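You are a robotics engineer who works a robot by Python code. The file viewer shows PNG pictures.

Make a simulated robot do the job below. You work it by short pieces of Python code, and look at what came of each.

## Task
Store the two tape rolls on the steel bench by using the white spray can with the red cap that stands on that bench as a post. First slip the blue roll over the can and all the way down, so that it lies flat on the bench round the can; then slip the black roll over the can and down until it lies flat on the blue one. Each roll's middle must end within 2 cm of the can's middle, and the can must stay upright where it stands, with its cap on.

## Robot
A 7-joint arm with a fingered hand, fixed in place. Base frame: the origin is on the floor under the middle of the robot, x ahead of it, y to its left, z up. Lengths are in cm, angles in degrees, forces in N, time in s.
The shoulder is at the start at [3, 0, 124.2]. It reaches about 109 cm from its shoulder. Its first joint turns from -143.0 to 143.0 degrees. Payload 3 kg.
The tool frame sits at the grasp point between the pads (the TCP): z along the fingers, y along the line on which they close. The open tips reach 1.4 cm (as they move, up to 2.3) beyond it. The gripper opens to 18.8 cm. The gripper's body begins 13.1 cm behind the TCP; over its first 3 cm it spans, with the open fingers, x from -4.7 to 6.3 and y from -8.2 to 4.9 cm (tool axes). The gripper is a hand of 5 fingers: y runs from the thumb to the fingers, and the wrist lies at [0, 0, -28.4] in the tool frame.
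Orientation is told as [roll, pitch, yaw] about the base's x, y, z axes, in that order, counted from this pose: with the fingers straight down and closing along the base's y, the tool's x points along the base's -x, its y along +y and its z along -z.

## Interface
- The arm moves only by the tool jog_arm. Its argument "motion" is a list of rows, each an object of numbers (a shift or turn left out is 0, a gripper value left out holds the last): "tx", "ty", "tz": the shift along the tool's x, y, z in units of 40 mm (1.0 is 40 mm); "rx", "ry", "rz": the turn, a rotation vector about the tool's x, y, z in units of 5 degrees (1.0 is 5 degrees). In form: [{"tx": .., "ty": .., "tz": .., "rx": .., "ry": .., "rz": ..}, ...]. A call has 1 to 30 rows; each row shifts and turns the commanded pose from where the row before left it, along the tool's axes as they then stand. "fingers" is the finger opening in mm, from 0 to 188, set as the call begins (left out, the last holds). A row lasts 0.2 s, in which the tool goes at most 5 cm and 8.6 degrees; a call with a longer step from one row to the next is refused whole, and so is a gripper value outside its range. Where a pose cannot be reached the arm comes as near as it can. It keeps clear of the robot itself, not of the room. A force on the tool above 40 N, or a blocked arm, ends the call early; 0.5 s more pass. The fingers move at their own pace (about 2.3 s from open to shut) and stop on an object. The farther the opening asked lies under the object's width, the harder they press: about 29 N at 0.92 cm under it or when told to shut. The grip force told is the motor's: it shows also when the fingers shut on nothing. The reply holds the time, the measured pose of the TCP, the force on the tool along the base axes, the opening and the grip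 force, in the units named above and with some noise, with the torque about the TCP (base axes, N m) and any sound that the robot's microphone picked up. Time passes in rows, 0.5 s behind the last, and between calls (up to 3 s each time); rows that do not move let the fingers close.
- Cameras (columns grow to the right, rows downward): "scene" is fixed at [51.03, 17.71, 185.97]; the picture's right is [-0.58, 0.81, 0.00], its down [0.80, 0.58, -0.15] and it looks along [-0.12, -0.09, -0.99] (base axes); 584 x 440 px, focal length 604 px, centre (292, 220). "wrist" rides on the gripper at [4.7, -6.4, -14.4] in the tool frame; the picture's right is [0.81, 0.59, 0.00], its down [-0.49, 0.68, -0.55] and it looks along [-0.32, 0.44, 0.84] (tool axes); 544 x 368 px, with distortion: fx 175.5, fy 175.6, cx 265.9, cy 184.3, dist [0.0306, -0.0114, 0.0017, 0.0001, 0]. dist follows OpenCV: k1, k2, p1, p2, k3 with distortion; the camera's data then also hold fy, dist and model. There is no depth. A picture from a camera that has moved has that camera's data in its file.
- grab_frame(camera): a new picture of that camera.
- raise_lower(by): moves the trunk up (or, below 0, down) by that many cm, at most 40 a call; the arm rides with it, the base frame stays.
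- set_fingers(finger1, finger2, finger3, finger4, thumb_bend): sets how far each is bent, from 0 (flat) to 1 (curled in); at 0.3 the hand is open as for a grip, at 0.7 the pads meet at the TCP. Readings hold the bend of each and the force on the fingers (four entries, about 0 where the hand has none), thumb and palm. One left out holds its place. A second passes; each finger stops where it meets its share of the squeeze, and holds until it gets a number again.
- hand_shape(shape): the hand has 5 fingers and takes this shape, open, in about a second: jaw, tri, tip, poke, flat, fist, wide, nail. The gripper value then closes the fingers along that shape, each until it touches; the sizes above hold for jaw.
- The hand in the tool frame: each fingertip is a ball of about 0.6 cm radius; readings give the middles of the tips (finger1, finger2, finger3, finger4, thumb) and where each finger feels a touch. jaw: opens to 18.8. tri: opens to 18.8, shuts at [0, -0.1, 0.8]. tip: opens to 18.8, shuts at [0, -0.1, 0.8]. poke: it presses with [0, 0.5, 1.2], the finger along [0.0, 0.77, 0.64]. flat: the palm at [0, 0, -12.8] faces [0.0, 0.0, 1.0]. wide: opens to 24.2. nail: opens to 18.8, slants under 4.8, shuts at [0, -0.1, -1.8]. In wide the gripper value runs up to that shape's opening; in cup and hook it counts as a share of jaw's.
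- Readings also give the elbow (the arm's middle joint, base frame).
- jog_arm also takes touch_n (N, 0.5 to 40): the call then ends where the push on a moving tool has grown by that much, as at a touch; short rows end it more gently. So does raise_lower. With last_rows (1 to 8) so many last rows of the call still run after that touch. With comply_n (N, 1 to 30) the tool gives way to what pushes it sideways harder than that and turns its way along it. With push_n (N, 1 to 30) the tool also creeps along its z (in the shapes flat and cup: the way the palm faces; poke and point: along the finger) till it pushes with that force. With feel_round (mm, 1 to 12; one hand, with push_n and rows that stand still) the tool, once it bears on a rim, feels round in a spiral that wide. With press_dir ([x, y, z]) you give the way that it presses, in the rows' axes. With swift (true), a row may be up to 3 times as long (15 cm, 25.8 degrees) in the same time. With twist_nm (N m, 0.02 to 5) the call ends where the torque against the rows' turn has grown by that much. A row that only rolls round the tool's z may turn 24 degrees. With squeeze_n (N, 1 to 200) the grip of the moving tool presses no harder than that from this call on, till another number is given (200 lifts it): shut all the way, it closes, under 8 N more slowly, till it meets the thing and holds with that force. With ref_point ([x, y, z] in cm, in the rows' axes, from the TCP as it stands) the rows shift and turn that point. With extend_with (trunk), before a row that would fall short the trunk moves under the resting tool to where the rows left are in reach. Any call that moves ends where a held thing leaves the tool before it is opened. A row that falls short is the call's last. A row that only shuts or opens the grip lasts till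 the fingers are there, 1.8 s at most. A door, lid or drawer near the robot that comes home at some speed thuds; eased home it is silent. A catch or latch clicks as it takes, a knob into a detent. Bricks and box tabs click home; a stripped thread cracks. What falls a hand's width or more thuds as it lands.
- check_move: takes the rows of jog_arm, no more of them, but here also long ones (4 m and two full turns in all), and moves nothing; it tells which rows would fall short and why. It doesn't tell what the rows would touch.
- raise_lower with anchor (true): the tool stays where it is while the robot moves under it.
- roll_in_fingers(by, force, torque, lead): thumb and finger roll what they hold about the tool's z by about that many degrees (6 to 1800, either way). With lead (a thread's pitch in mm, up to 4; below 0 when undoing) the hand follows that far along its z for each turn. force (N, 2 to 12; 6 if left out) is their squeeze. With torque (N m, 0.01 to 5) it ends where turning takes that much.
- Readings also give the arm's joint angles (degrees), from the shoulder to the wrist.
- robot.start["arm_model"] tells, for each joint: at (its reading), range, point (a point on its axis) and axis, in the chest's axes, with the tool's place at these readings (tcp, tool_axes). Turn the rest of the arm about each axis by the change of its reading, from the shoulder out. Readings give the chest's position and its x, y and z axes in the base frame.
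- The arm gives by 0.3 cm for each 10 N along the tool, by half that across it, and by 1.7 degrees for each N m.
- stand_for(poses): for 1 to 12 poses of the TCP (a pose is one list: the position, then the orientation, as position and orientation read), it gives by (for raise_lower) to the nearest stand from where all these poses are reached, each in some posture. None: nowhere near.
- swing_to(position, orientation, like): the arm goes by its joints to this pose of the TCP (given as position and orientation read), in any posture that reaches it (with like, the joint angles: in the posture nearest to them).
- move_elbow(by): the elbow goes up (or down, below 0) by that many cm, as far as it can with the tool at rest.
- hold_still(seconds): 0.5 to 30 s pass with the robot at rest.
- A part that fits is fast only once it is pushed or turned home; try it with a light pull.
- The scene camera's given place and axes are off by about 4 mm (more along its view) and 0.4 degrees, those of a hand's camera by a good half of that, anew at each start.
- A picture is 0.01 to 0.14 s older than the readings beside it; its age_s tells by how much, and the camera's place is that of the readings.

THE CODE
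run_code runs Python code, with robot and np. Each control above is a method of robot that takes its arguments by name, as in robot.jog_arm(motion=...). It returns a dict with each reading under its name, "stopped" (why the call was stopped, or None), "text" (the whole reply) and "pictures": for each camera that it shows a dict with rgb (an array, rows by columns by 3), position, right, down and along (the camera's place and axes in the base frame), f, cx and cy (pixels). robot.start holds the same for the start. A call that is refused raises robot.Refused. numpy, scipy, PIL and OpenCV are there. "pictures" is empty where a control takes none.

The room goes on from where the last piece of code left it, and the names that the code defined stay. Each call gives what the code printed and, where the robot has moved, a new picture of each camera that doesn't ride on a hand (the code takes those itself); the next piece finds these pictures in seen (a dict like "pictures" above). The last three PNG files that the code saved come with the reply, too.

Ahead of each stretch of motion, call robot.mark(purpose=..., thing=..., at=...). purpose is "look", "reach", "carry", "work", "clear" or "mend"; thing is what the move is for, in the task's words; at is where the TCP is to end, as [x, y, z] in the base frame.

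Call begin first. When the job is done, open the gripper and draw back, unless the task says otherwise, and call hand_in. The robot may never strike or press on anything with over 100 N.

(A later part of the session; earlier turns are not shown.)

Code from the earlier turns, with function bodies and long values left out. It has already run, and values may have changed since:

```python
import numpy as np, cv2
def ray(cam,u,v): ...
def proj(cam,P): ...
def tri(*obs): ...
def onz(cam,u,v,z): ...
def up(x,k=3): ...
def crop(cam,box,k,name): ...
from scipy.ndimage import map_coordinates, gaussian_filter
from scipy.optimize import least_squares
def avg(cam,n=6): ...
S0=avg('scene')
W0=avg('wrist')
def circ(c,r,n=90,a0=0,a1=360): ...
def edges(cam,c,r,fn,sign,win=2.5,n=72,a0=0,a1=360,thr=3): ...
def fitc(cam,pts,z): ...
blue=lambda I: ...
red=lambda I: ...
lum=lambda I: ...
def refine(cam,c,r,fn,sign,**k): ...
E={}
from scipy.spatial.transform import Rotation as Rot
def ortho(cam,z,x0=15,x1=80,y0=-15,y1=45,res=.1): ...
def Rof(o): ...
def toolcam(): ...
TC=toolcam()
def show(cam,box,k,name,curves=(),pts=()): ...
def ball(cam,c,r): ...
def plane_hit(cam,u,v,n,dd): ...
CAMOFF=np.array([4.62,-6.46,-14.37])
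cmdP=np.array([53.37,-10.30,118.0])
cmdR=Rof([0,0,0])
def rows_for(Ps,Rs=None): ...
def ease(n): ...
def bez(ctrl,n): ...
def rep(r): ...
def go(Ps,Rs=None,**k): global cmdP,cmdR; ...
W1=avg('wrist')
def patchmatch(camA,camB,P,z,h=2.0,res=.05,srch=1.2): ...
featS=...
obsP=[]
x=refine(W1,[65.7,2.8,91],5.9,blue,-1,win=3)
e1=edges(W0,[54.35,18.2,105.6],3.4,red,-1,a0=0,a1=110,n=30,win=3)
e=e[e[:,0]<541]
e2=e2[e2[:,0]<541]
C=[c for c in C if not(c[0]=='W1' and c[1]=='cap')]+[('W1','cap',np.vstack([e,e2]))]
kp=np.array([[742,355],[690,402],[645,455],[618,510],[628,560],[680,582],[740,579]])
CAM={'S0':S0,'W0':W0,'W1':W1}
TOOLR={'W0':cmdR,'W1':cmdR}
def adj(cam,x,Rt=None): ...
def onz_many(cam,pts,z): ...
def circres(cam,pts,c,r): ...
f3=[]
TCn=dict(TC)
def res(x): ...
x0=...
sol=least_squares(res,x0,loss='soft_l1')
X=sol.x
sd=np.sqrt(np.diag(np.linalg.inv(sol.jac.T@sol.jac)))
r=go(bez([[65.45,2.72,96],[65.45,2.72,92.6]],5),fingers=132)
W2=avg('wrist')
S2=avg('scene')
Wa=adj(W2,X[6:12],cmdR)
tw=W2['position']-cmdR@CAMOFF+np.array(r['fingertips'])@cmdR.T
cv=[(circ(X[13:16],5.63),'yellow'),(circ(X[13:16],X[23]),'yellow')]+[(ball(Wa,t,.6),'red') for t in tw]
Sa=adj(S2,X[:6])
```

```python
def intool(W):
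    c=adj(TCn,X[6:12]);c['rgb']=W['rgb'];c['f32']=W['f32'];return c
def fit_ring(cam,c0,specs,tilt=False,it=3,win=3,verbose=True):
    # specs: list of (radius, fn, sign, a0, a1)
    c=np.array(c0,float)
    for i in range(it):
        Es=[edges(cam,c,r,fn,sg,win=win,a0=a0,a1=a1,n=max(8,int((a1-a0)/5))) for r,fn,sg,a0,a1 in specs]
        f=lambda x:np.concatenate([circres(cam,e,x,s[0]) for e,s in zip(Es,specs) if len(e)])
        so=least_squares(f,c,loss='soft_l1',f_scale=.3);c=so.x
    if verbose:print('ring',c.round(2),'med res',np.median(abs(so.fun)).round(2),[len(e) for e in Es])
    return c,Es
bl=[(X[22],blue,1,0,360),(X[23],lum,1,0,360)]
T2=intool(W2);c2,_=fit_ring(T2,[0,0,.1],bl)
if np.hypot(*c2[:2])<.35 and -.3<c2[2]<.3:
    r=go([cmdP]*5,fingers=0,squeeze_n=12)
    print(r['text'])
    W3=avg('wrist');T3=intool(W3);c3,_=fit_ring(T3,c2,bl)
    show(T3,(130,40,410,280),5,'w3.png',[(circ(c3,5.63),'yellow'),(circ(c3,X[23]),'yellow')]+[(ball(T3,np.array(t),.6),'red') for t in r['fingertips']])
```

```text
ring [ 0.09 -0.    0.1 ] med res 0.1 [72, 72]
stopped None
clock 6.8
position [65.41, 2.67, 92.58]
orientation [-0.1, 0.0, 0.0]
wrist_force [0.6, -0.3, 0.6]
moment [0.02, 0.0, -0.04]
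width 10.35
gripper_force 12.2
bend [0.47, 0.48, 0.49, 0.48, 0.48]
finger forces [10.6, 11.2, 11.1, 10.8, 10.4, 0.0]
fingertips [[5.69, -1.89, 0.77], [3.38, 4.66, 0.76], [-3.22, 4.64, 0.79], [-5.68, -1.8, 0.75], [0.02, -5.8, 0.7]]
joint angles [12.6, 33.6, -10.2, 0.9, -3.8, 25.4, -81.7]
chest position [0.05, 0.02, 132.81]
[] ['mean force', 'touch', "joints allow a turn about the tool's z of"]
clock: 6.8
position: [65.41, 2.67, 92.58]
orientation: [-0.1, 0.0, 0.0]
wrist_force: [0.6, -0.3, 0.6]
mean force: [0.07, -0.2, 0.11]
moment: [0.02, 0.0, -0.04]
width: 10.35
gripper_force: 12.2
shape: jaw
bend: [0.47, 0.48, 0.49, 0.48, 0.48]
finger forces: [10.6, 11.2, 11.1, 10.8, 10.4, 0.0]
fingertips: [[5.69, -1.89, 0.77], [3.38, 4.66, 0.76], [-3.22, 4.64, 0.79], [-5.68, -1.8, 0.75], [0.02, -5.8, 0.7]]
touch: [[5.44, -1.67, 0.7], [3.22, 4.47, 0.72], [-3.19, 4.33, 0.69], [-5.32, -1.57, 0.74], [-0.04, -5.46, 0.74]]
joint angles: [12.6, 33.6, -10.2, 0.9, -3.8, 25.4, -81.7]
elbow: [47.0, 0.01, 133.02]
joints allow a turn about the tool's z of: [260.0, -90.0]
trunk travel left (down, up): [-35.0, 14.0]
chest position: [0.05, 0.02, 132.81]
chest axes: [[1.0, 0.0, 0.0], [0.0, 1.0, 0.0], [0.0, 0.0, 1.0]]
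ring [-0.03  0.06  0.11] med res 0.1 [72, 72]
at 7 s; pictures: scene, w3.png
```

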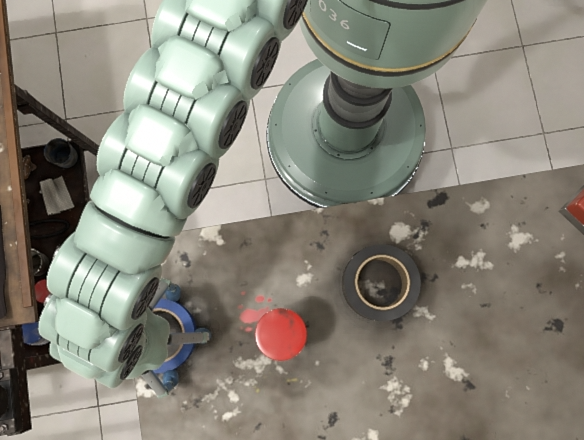

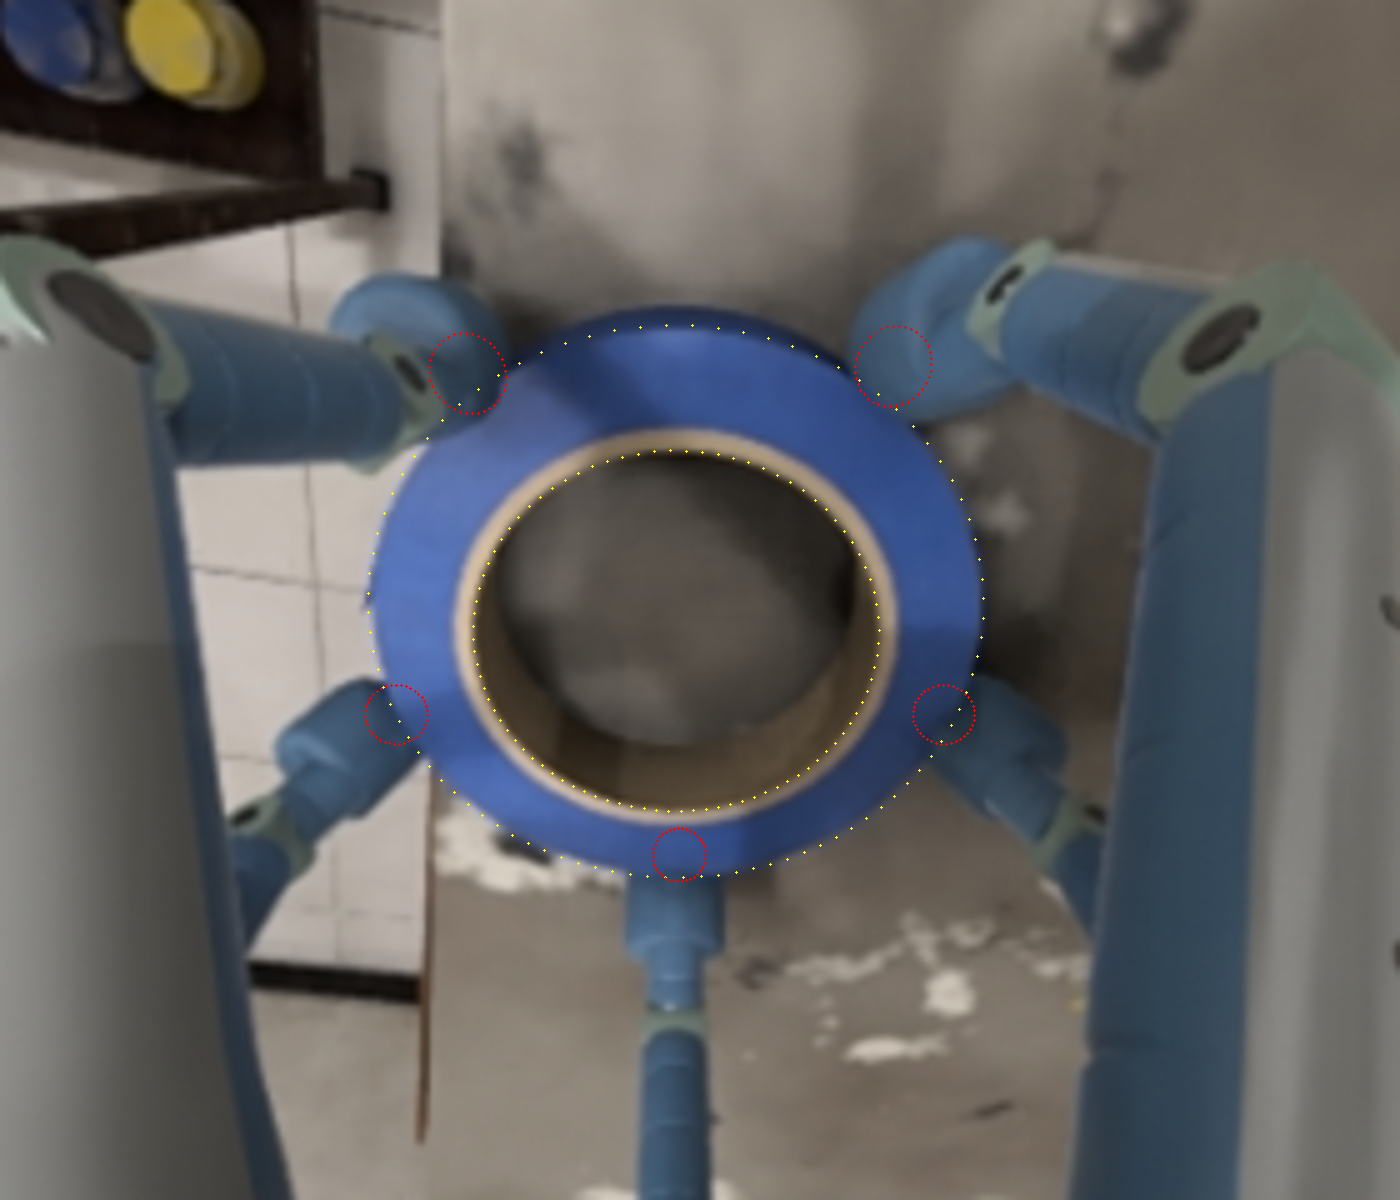

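```python
can=X[19:22].copy()
Ps=bez([[65.45,2.72,112],[64,4.6,115],[can[0],can[1],115.5],[can[0],can[1],111.0]],15)
d=np.linalg.norm(Ps[:,:2]-can[:2],axis=1);print(np.c_[Ps,d,Ps[:,2]-2.6-can[2]].round(1))
assert all((d>13.5)|(Ps[:,2]-2.6-can[2]>1.5))
robot.mark(purpose='carry',thing='blue tape roll',at=[can[0],can[1],94.0])
r=go(Ps)
W4=avg('wrist');T4=intool(W4);c4,_=fit_ring(T4,c3,bl)
tcp=W4['position']-cmdR@CAMOFF;ct=cmdR.T@(can-tcp);print(tcp,ct)
show(T4,(170,70,370,250),7,'w4.png',[(circ(c4,X[23]),'yellow'),(circ(ct,3.33),'lime')])
```

```text
[[ 65.4   2.7  93.7  18.9 -15.3]
 [ 65.4   2.7  95.4  18.9 -13.6]
 [ 65.4   2.8  97.5  18.8 -11.5]
 [ 65.3   2.9 100.   18.7  -9. ]
 [ 65.1   3.2 102.8  18.3  -6.2]
 [ 64.7   3.6 105.8  17.7  -3.3]
 [ 64.    4.6 108.7  16.5  -0.4]
 [ 62.8   6.1 111.1  14.6   2.1]
 [ 61.2   8.2 112.8  11.9   3.7]
 [ 59.4  10.5 113.6   9.1   4.6]
 [ 57.7  12.6 113.8   6.3   4.8]
 [ 56.1  14.6 113.6   3.8   4.6]
 [ 54.9  16.2 113.    1.7   4. ]
 [ 54.   17.3 112.    0.4   3. ]
 [ 53.8  17.6 111.    0.    2. ]]
stopped None
clock 10.2
position [54.03, 17.6, 110.97]
orientation [-0.1, -0.1, 0.0]
wrist_force [0.1, 0.3, -0.9]
moment [0.02, 0.0, -0.01]
width 10.34
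gripper_force 12.4
bend [0.47, 0.48, 0.49, 0.48, 0.48]
finger forces [10.5, 11.6, 11.3, 10.8, 10.0, 0.0]
fingertips [[5.62, -1.88, 0.69], [3.38, 4.66, 0.76], [-3.22, 4.64, 0.79], [-5.68, -1.8, 0.75], [0.02, -5.8, 0.7]]
joint angles [2.8, 17.6, -17.8, 14.7, 22.9, 21.6, -73.3]
chest position [0.04, 0.01, 132.81]
[] ['touch', "joints allow a turn about the tool's z of"]
ring [-0.03  0.08  0.1 ] med res 0.19 [72, 70]
[ 53.94  17.58 110.95] [ 1.45336954e-01 -4.02091374e-03  4.50229328e+00]
at 10 s; pictures: scene, w4.png
```

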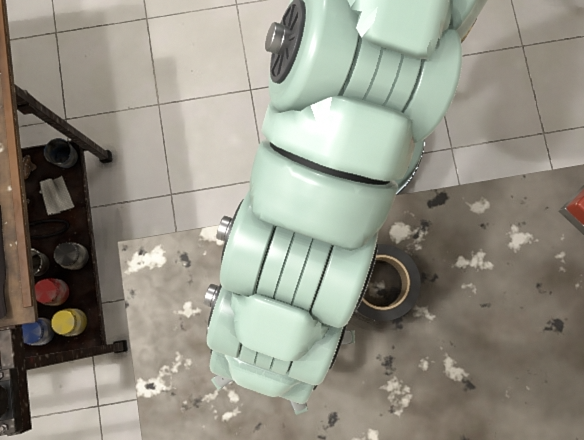

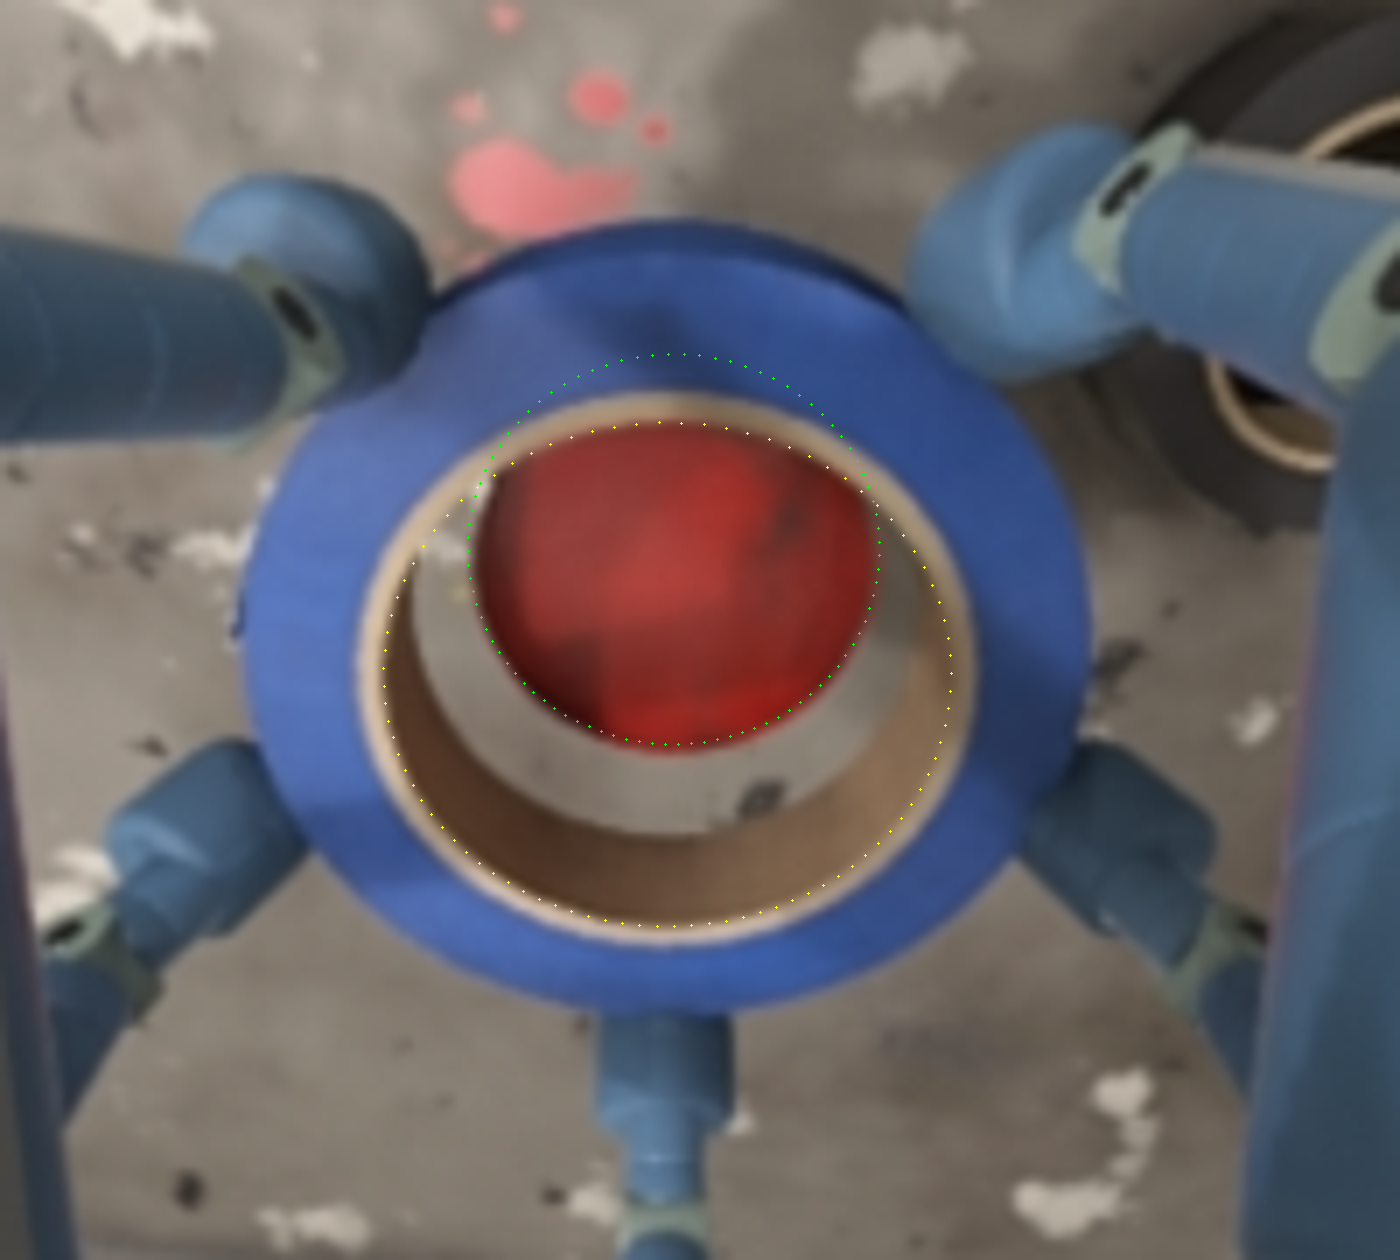

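```python
def fit_cap(T,c0,a0,a1,fixz=True,r=3.31):
    c=np.array(c0,float)
    for i in range(3):
        e=edges(T,c,r,lambda I:I[...,0]-I[...,1]-.7*I[...,1],-1,win=3,a0=a0,a1=a1,n=40)
        if fixz: c[:2]=least_squares(lambda x:circres(T,e,np.r_[x,c[2]],r),c[:2],loss='soft_l1',f_scale=.3).x
        else: c=least_squares(lambda x:circres(T,e,x,r),c,loss='soft_l1',f_scale=.3).x
    print('cap',c.round(2),len(e),np.median(abs(circres(T,e,c,r))).round(2));return c
cc=fit_cap(T4,ct,30,220);fit_cap(T4,ct,30,220,False)
dl=cc[:2]-c4[:2];print('offset in tool',dl)
assert np.hypot(*dl)<.35
tgt=cmdP+cmdR@np.r_[dl,0]
Ps=[[tgt[0],tgt[1],z] for z in np.linspace(110.5,104.5,13)]
r=go(Ps,touch_n=2.5)
W5=avg('wrist');T5=intool(W5);c5,_=fit_ring(T5,c4,[(X[22],blue,1,-120,10),(5.62,blue,-1,60,110),(5.62,blue,-1,140,185)])
tcp=W5['position']-cmdR@CAMOFF;ct=np.r_[c4[:2],tcp[2]-can[2]];print(tcp,ct)
cc=fit_cap(T5,ct,60,190)
show(T5,(170,70,370,250),7,'w5.png',[(circ(c4,X[23]),'yellow'),(circ(ct,3.31),'lime')])
```

```text
cap [0.05 0.14 4.5 ] 40 0.1
cap [-0.01  0.24  4.69] 40 0.1
offset in tool [0.08150462 0.05528504]
stopped None
clock 13.3
position [53.78, 17.63, 104.59]
orientation [-0.1, 0.1, 0.0]
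wrist_force [0.4, -0.1, -0.4]
moment [-0.03, -0.01, 0.02]
width 10.33
gripper_force 11.5
bend [0.47, 0.48, 0.49, 0.48, 0.48]
finger forces [10.9, 11.4, 11.5, 10.8, 9.9, 0.0]
fingertips [[5.7, -1.81, 0.84], [3.38, 4.66, 0.76], [-3.22, 4.64, 0.79], [-5.68, -1.8, 0.75], [0.02, -5.8, 0.7]]
joint angles [3.1, 19.9, -18.6, 15.2, 21.5, 18.8, -72.3]
chest position [0.06, 0.02, 132.81]
[] ['touch', "joints allow a turn about the tool's z of"]
ring [-0.05  0.11  0.2 ] med res 0.1 [26, 10, 9]
[ 53.66  17.57 104.57] [-0.02701114  0.08416226 -1.87770672]
cap [-0.24  0.21 -1.88] 40 0.2
at 13 s; pictures: scene, w5.png
```

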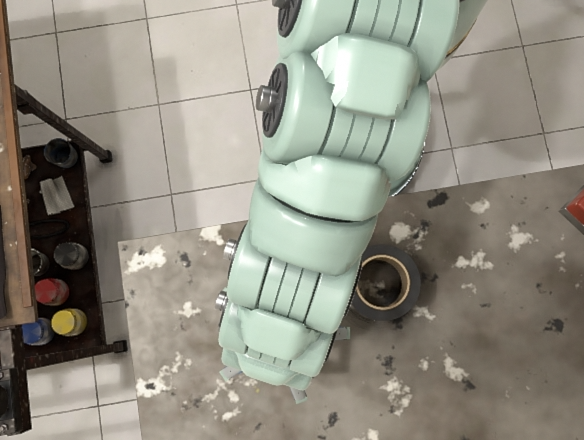

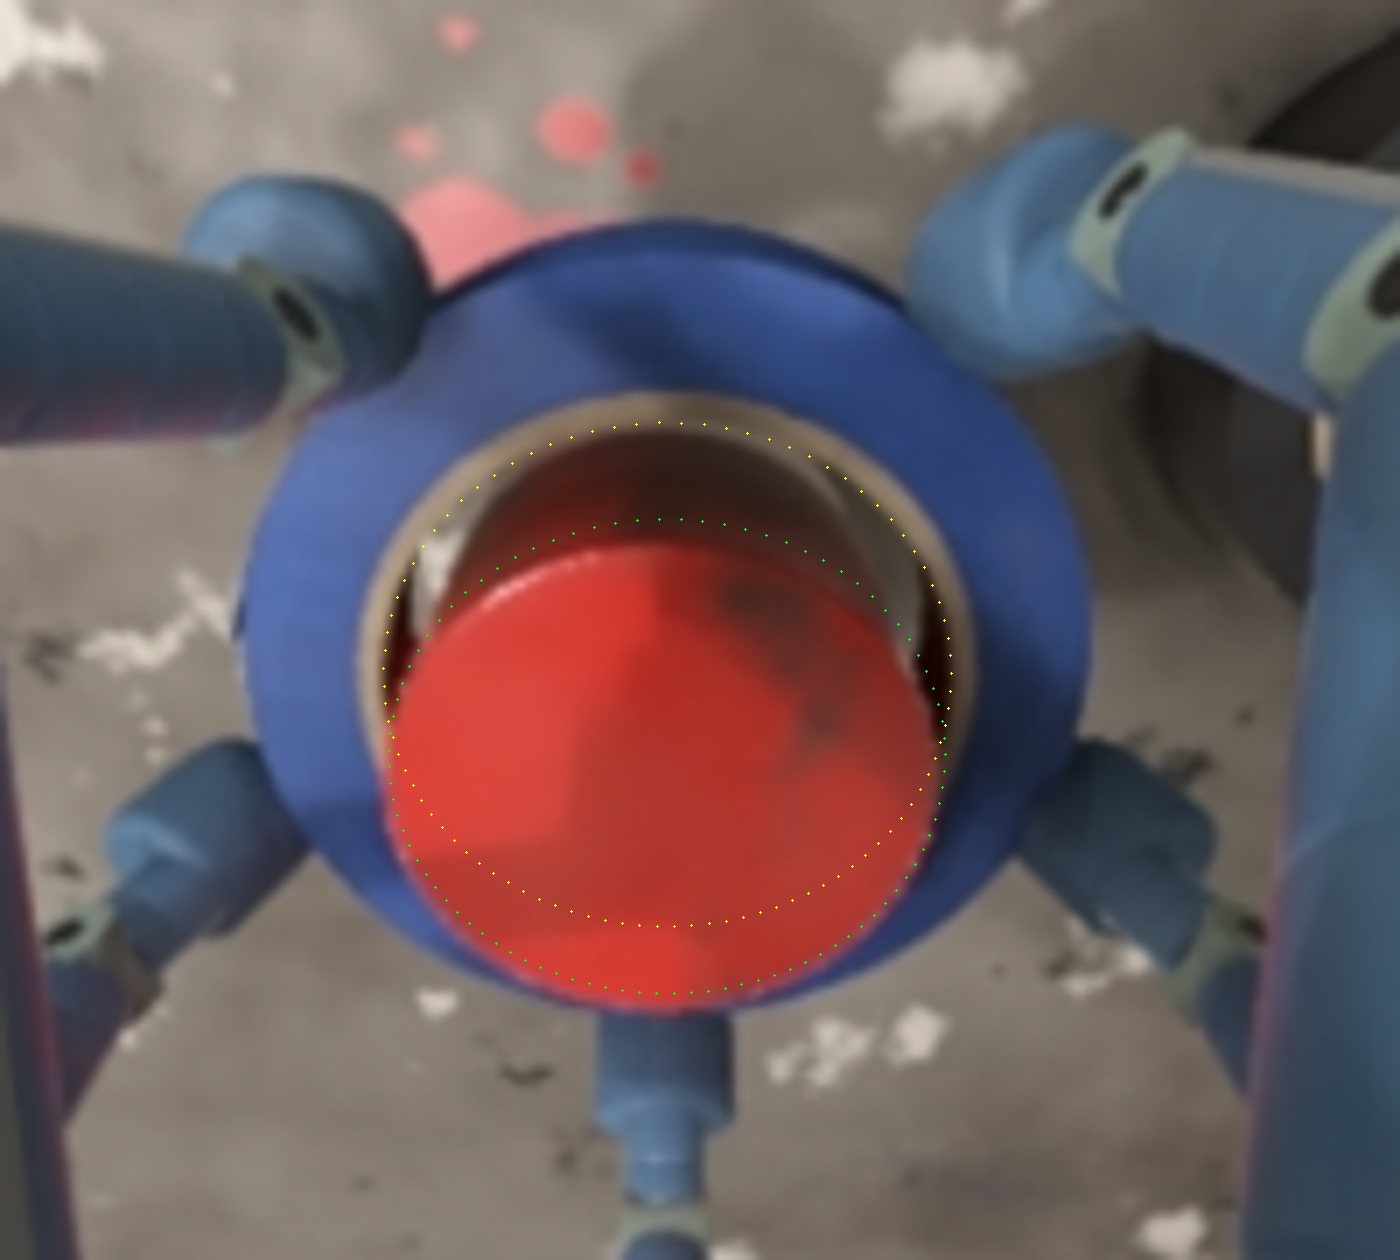

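```python
def fit_cap2(T,c0,r=3.31,far=(40,210),near=(-110,0),win=3):
    c=np.array(c0,float)
    for i in range(3):
        e1=edges(T,c,r,lambda I:I[...,0],-1,win=win,a0=far[0],a1=far[1],n=40,thr=8)
        e2=edges(T,c,r,lambda I:I[...,0],-1,win=win,a0=near[0],a1=near[1],n=24,thr=5)
        e=np.vstack([e1,e2]);c=least_squares(lambda x:circres(T,e,x,r),c,loss='soft_l1',f_scale=.3).x
    print('cap',r,c.round(2),len(e1),len(e2),np.median(abs(circres(T,e,c,r))).round(2));return c
for rr in(3.25,3.3,3.35): cc=fit_cap2(T5,[-.2,.25,-1.9],rr)
```

```text
cap 3.25 [-0.16  0.11 -2.18] 40 23 0.1
cap 3.3 [-0.23  0.21 -2.  ] 40 23 0.1
cap 3.35 [-0.31  0.31 -1.81] 40 23 0.1
at 13 s; pictures: none, as the robot has not moved
```

```python
tgt=cmdP+cmdR@np.array([-.17,.1,0])
Ps=[[tgt[0],tgt[1],z] for z in np.linspace(104.0,94.4,21)]
r=go(Ps,touch_n=2.5)
W6=avg('wrist');T6=intool(W6)
tcp=W6['position']-cmdR@CAMOFF;ct=np.r_[c4[:2],tcp[2]-106.58];print(tcp,ct)
show(T6,(80,60,460,368),4,'w6.png',[(circ(c4,X[23]),'yellow'),(circ(ct,3.3,200),'lime'),(circ([0,0,-12.8],3.3,200),'cyan')])
```

```text
stopped None
clock 18.0
position [53.84, 17.67, 94.38]
orientation [-0.1, 0.1, 0.0]
wrist_force [-1.1, -0.7, -1.1]
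moment [0.0, -0.02, 0.03]
width 10.34
gripper_force 11.7
bend [0.47, 0.48, 0.49, 0.48, 0.48]
finger forces [10.8, 11.4, 11.4, 10.8, 9.3, 0.1]
fingertips [[5.7, -1.81, 0.84], [3.38, 4.66, 0.76], [-3.22, 4.64, 0.79], [-5.68, -1.8, 0.75], [-0.03, -5.83, 0.8]]
joint angles [4.7, 25.0, -19.0, 13.8, 12.4, 15.9, -66.2]
chest position [0.04, 0.02, 132.81]
[] ['touch', "joints allow a turn about the tool's z of"]
[53.86 17.62 94.41] [ -0.02701114   0.08416226 -12.17      ]
at 18 s; pictures: scene, w6.png
```

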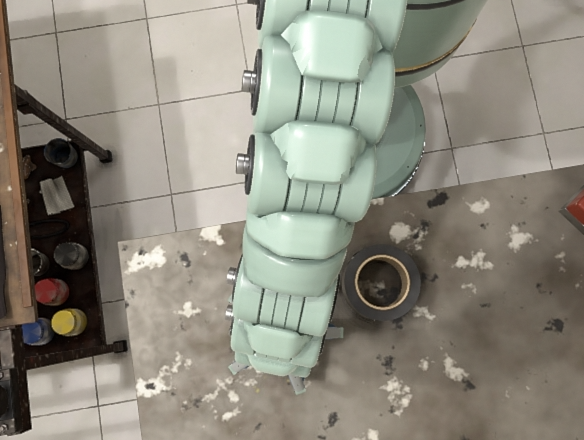

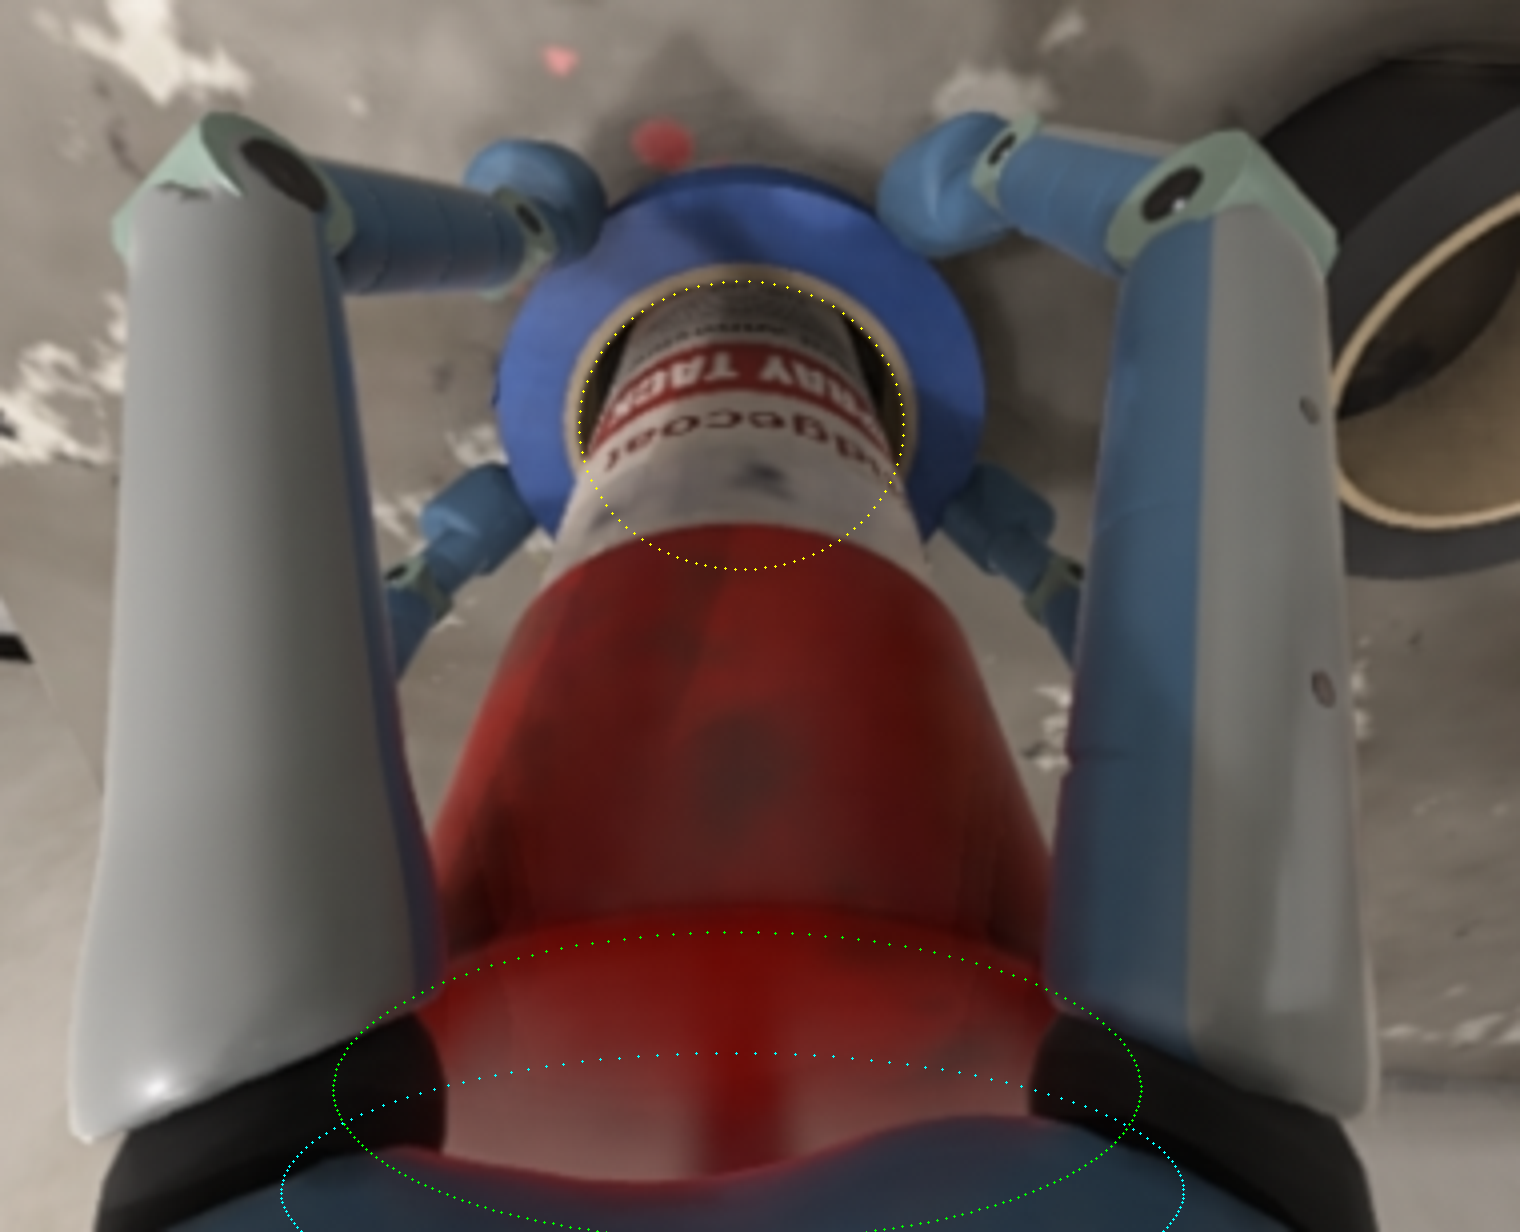

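```python
r=go([[cmdP[0],cmdP[1],z] for z in(94.2,94.0,93.85)],touch_n=2.0)
if r['stopped'] is None and r['finger forces'][5]<1:
    robot.mark(purpose='clear',thing='blue tape roll',at=[cmdP[0],cmdP[1],93.85])
    r=go([cmdP]*2,fingers=132);print(r['text'])
W7=avg('wrist');T7=intool(W7)
tcp=W7['position']-cmdR@CAMOFF;print(tcp)
c7,_=fit_ring(T7,[0,0,tcp[2]-92.5],[(X[22],blue,1,-130,20),(5.62,blue,-1,5,35),(5.62,blue,-1,-145,-110)],win=4)
print('roll top z',tcp[2]-c7[2])
show(T7,(80,60,460,368),4,'w7.png',[(circ(c7,X[23]),'yellow'),(circ(c7,5.62),'yellow')])
```

```text
stopped None
clock 19.1
position [53.85, 17.71, 93.87]
orientation [-0.1, 0.0, 0.0]
wrist_force [0.7, 0.1, -1.2]
moment [0.0, 0.02, 0.03]
width 10.38
gripper_force 12.6
bend [0.47, 0.48, 0.49, 0.48, 0.48]
finger forces [10.7, 11.3, 11.4, 10.8, 8.8, 0.1]
fingertips [[5.7, -1.81, 0.84], [3.38, 4.66, 0.76], [-3.22, 4.64, 0.79], [-5.68, -1.8, 0.75], [-0.03, -5.83, 0.8]]
joint angles [4.8, 25.3, -18.9, 13.7, 11.7, 15.7, -65.8]
chest position [0.06, 0.02, 132.81]
[] ['touch', "joints allow a turn about the tool's z of"]
stopped None
clock 24.4
position [53.84, 17.71, 93.9]
orientation [-0.1, 0.0, 0.0]
wrist_force [-0.4, 0.8, 0.4]
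moment [-0.01, -0.03, 0.0]
width 12.68
gripper_force 0.1
bend [0.42, 0.42, 0.42, 0.42, 0.44]
finger forces [0.0, 0.0, 0.0, 0.0, 0.1, 0.0]
fingertips [[6.93, -2.23, 0.82], [4.12, 5.81, 0.8], [-4.2, 5.76, 0.75], [-6.81, -2.25, 0.74], [0.02, -7.2, 0.76]]
joint angles [4.7, 25.3, -18.9, 13.7, 11.7, 15.7, -65.8]
chest position [0.05, 0.02, 132.81]
[] ['mean force', "joints allow a turn about the tool's z of"]
clock: 24.4
position: [53.84, 17.71, 93.9]
orientation: [-0.1, 0.0, 0.0]
wrist_force: [-0.4, 0.8, 0.4]
mean force: [-0.09, -0.07, -0.02]
moment: [-0.01, -0.03, 0.0]
width: 12.68
gripper_force: 0.1
shape: jaw
bend: [0.42, 0.42, 0.42, 0.42, 0.44]
finger forces: [0.0, 0.0, 0.0, 0.0, 0.1, 0.0]
fingertips: [[6.93, -2.23, 0.82], [4.12, 5.81, 0.8], [-4.2, 5.76, 0.75], [-6.81, -2.25, 0.74], [0.02, -7.2, 0.76]]
joint angles: [4.7, 25.3, -18.9, 13.7, 11.7, 15.7, -65.8]
elbow: [41.45, 12.09, 141.26]
joints allow a turn about the tool's z of: [240.0, -120.0]
trunk travel left (down, up): [-35.0, 14.0]
chest position: [0.05, 0.02, 132.81]
chest axes: [[1.0, 0.0, 0.0], [0.0, 1.0, 0.0], [0.0, 0.0, 1.0]]
[53.84 17.64 93.97]
ring [-0.1   0.08  1.49] med res 0.09 [30, 8, 8]
roll top z 92.47638891641395
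at 24 s; pictures: scene, w7.png
```

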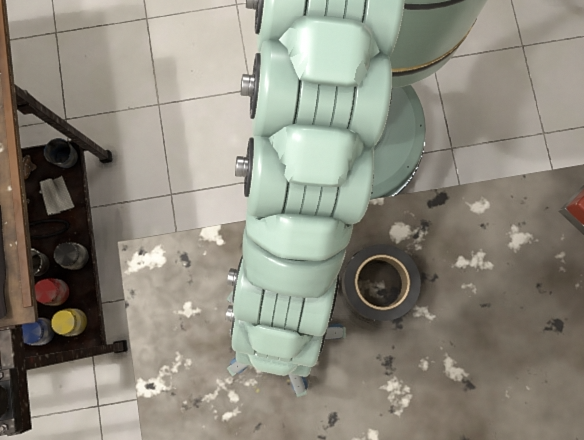

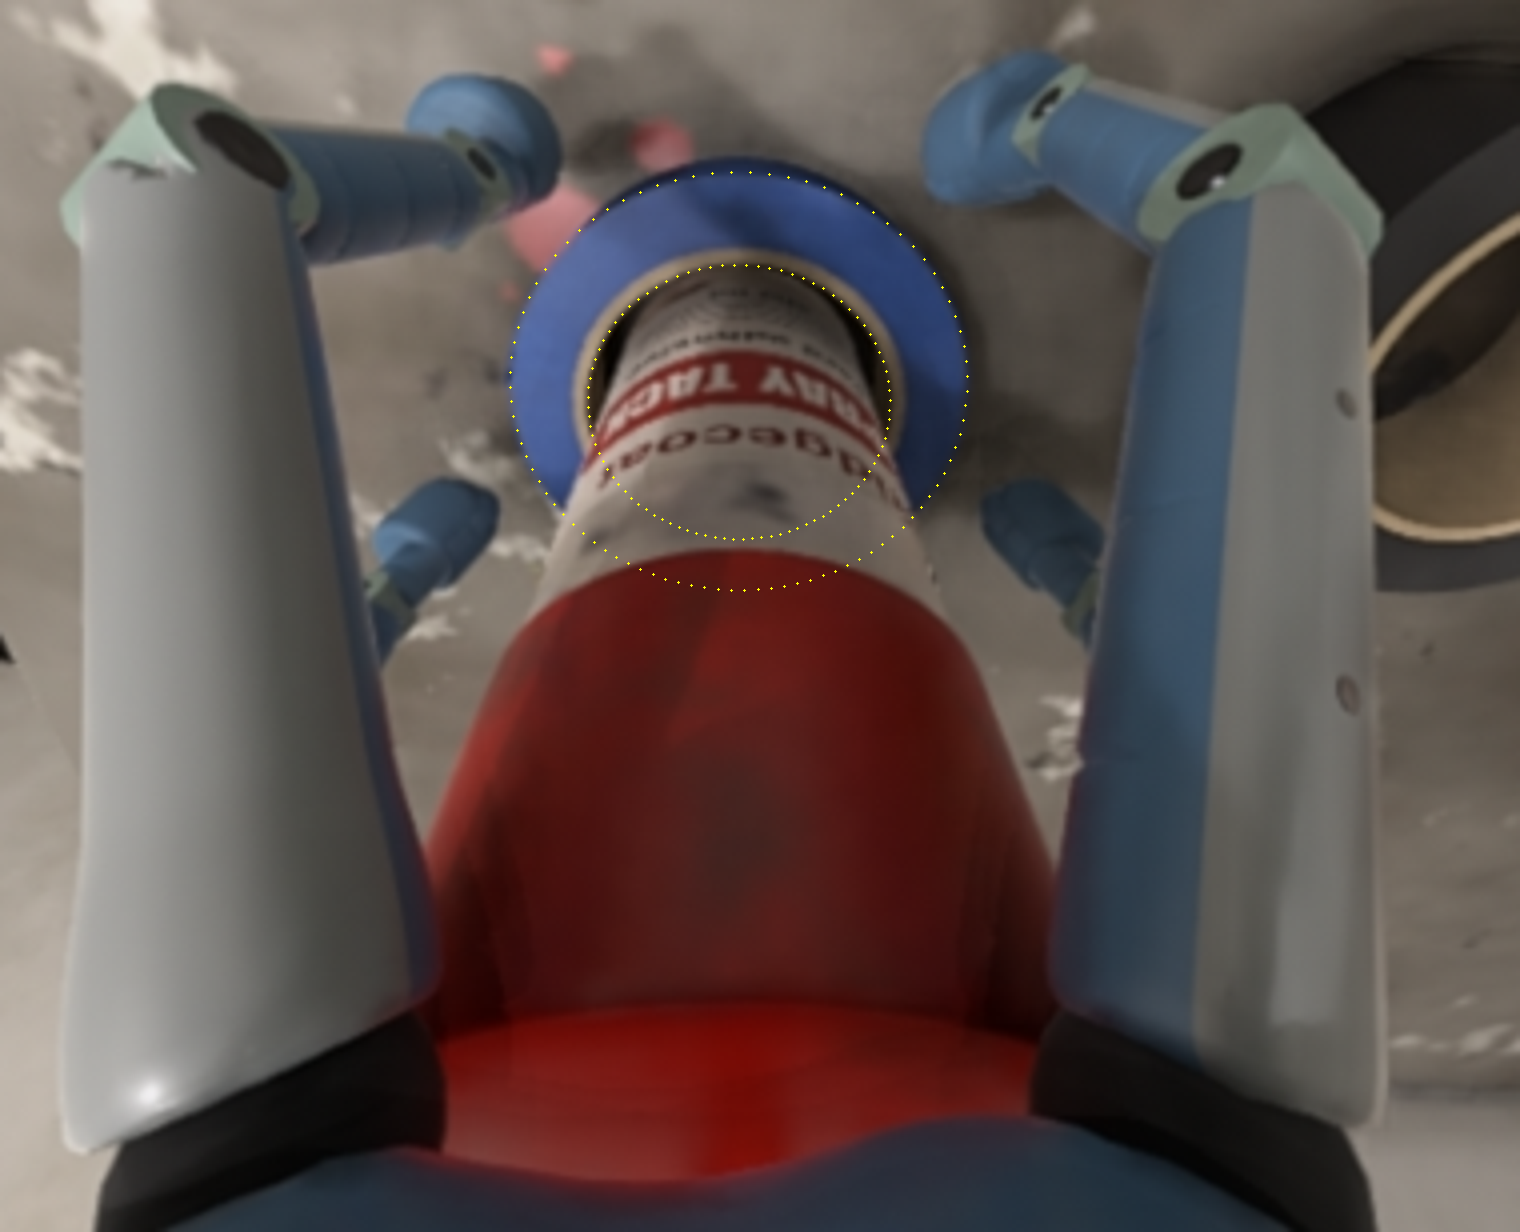

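```python
canCmd=cmdP[:2].copy()
Wa=adj(W7,X[6:12],cmdR)
kk,_=fit_ring(Wa,X[16:19],[(X[22],lum,-1,150,250),(X[23],lum,1,150,250),(X[22],lum,-1,20,100)],win=2.5)
blk=X[16:19].copy();print(blk)
def path(pts,n):
    from scipy.interpolate import splev
    C=np.array([cmdP]+list(pts),float);k=3;m=len(C)
    t=np.r_[[0]*k,np.linspace(0,1,m-k+1),[1]*k];B=np.array(splev(np.linspace(0,1,600),(t,C.T,k))).T
    s=np.r_[0,np.cumsum(np.linalg.norm(np.diff(B,axis=0),axis=1))]
    return np.stack([np.interp(ease(n)*s[-1],s,B[:,j]) for j in range(3)],1)
a,b=canCmd;p,q=blk[:2]
Ps=path([[a,b,100],[a,b,107],[a-.5,b+.3,112.5],[(a+p)/2,(b+q)/2,113],[p+.3,q-.2,112],[p,q,105],[p,q,99.5]],17)
d=np.linalg.norm(Ps[:,:2]-can[:2],axis=1);print(np.c_[Ps,d,Ps[:,2]-1.4-106.6].round(1))
assert all((d>15)|(d<1.2)|(Ps[:,2]-1.4-106.6>1.5))
print(robot.check_move(motion=rows_for(Ps)[0])['text'])
```

```text
ring [39.13 25.73 94.81] med res 0.2 [20, 20, 16]
[39.0355086  25.50712699 94.90391455]
[[ 53.9  17.7  95.    0.2 -13. ]
 [ 53.9  17.7  96.7   0.2 -11.3]
 [ 53.9  17.7  98.9   0.2  -9.1]
 [ 53.9  17.7 101.4   0.2  -6.6]
 [ 53.8  17.8 104.3   0.2  -3.7]
 [ 53.8  17.8 107.4   0.2  -0.6]
 [ 53.2  18.1 110.5   0.8   2.5]
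 [ 50.8  19.4 112.4   3.5   4.4]
 [ 47.8  20.9 112.8   6.8   4.8]
 [ 44.8  22.5 112.6  10.2   4.6]
 [ 42.   23.9 111.9  13.4   3.9]
 [ 40.1  24.9 109.8  15.6   1.8]
 [ 39.4  25.3 107.1  16.4  -0.9]
 [ 39.1  25.5 104.5  16.6  -3.5]
 [ 39.1  25.5 102.4  16.7  -5.6]
 [ 39.   25.5 100.7  16.8  -7.3]
 [ 39.   25.5  99.5  16.8  -8.5]]
every row is in reach
fingertips at the last pose, as now bent (base frame): [[32.1, 23.4, 98.7], [34.8, 31.4, 98.7], [43.2, 31.3, 98.7], [45.8, 23.3, 98.8], [39.0, 18.4, 98.7]]
at 24 s; pictures: scene
```

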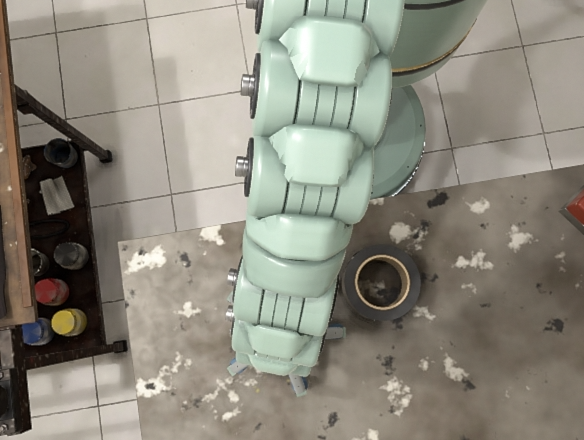

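```python
robot.mark(purpose='reach',thing='black tape roll',at=[39.1,25.6,94.0])
Ps=path([[a,b,100],[a,b,107],[a-.5,b+.3,112.5],[(a+p)/2,(b+q)/2,113],[p+.3,q-.1,112],[39.08,25.6,105],[39.08,25.6,99.5]],17)
r=go(Ps,fingers=140)
W8=avg('wrist');T8=intool(W8);S8=avg('scene')
tcp=W8['position']-cmdR@CAMOFF;print(tcp)
bk=[(X[22],lum,-1,0,360),(X[23],lum,1,0,360)]
c8,_=fit_ring(T8,[0,0,4.6],bk);print(tcp+cmdR@c8)
show(T8,(80,30,460,330),4,'w8.png',[(circ(c8,X[23]),'yellow'),(circ(c8,5.8),'yellow'),(circ(c8+[0,0,4.9],X[23]),'cyan')])
```

```text
stopped None
clock 28.2
position [39.1, 25.4, 99.62]
orientation [-0.2, 0.1, 0.0]
wrist_force [-0.5, 1.1, -0.4]
moment [0.01, 0.0, -0.02]
width 13.65
gripper_force 0.1
bend [0.4, 0.4, 0.4, 0.4, 0.41]
finger forces [0.1, 0.0, 0.1, 0.1, 0.0, 0.0]
fingertips [[7.34, -2.37, 0.77], [4.52, 6.09, 0.72], [-4.47, 6.16, 0.83], [-7.18, -2.36, 0.8], [0.01, -7.61, 0.83]]
joint angles [-23.1, 17.4, -15.7, 24.7, 38.7, 10.3, -75.7]
chest position [0.04, 0.02, 132.81]
[] ["joints allow a turn about the tool's z of"]
[39.13 25.4  99.58]
ring [-0.1   0.44  4.74] med res 0.1 [72, 72]
[39.23206476 25.84494479 94.83927667]
at 28 s; pictures: scene, w8.png
```

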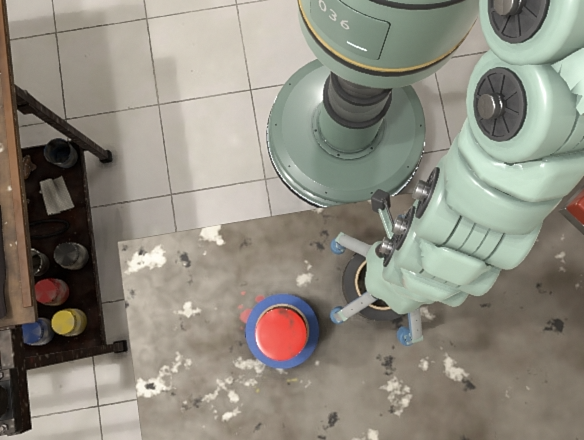

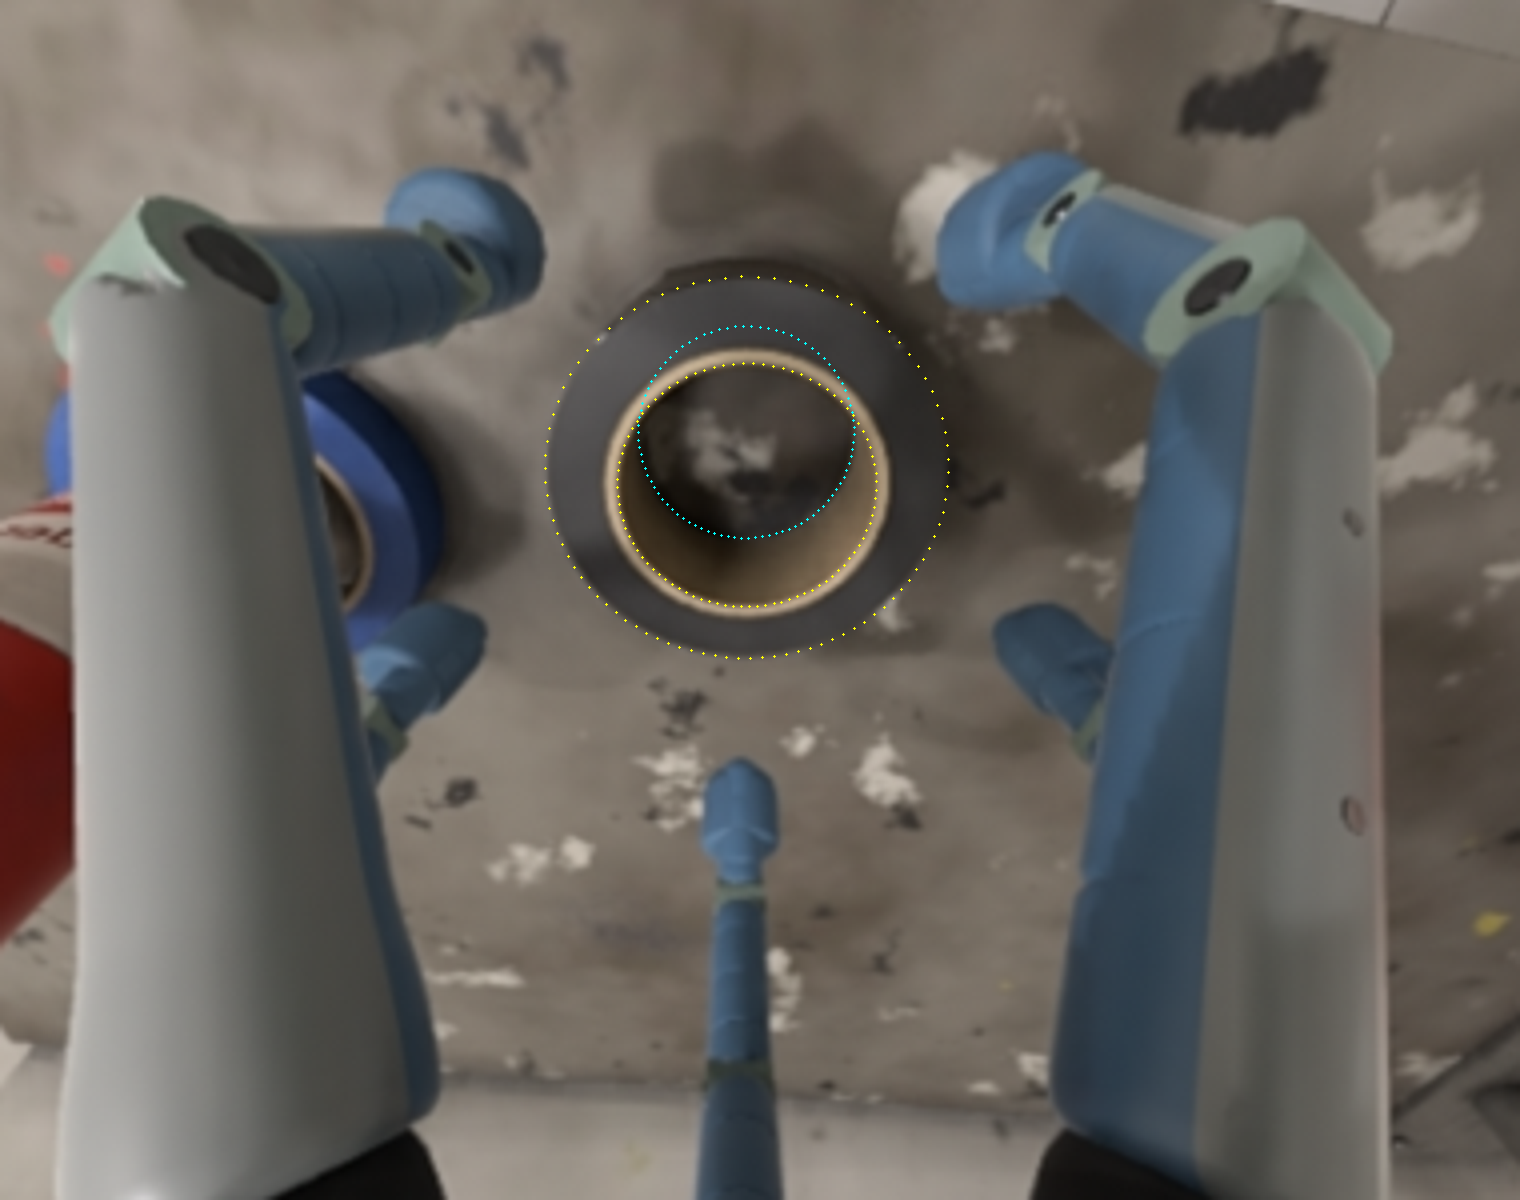

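```python
tg=np.array([cmdP[0]+.1,cmdP[1]+.28])
robot.mark(purpose='reach',thing='black tape roll',at=[tg[0],tg[1],93.9])
r=go(bez([[*tg,97.5],[*tg,93.9]],5))
W9=avg('wrist',3);T9=intool(W9);c9,_=fit_ring(T9,[0,0,-.9],bk)
if np.hypot(*c9[:2])<.4:
    r=go([cmdP]*4,fingers=0,squeeze_n=14);print(r.get('touch'),r.get('mean force'))
    W9=avg('wrist');T9=intool(W9);c9,_=fit_ring(T9,c9,bk)
show(T9,(130,40,410,280),5,'w9.png',[(circ(c9,X[23]),'yellow'),(circ(c9,5.8),'yellow'),(circ(c9+[0,0,4.85],X[23]),'cyan')])
```

```text
stopped None
clock 29.7
position [39.41, 26.02, 93.94]
orientation [0.3, -0.2, 0.0]
wrist_force [2.4, 3.6, 0.4]
moment [0.07, -0.03, 0.0]
width 14.1
gripper_force 0.1
bend [0.4, 0.4, 0.38, 0.4, 0.4]
finger forces [0.0, 0.0, 3.3, 0.0, 0.1, 0.1]
fingertips [[7.34, -2.37, 0.77], [4.52, 6.09, 0.72], [-4.78, 6.59, 0.69], [-7.18, -2.36, 0.8], [0.01, -7.61, 0.83]]
joint angles [-21.3, 20.6, -16.6, 23.4, 37.4, 8.4, -73.3]
chest position [0.07, 0.04, 132.82]
[] ['touch', "joints allow a turn about the tool's z of"]
ring [ 0.2  -0.01 -0.58] med res 1.27 [10, 18]
stopped None
clock 34.2
position [39.31, 25.94, 93.64]
orientation [0.2, -0.1, 0.0]
wrist_force [-0.9, -1.3, -0.6]
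moment [0.06, -0.07, -0.04]
width 9.32
gripper_force 14.3
bend [0.56, 0.49, 0.39, 0.43, 0.54]
finger forces [11.5, 11.2, 13.4, 12.3, 10.8, 0.1]
fingertips [[3.7, -1.08, 0.69], [3.26, 4.43, 0.66], [-4.75, 6.47, 0.74], [-6.52, -2.14, 0.77], [0.01, -4.52, 0.77]]
joint angles [-21.6, 20.6, -16.5, 23.5, 37.5, 8.3, -73.5]
chest position [0.05, 0.02, 132.81]
[] ['mean force', 'touch', "joints allow a turn about the tool's z of"]
[[3.44, -1.04, 0.71], [3.0, 4.48, 0.67], [-4.46, 6.13, 0.79], [-6.13, -1.96, 0.8], [-0.23, -4.06, 0.7]] [-0.04, 0.11, 0.14]
ring [ 0.19  0.27 -0.18] med res 1.47 [18, 27]
at 34 s; pictures: scene, w9.png
```

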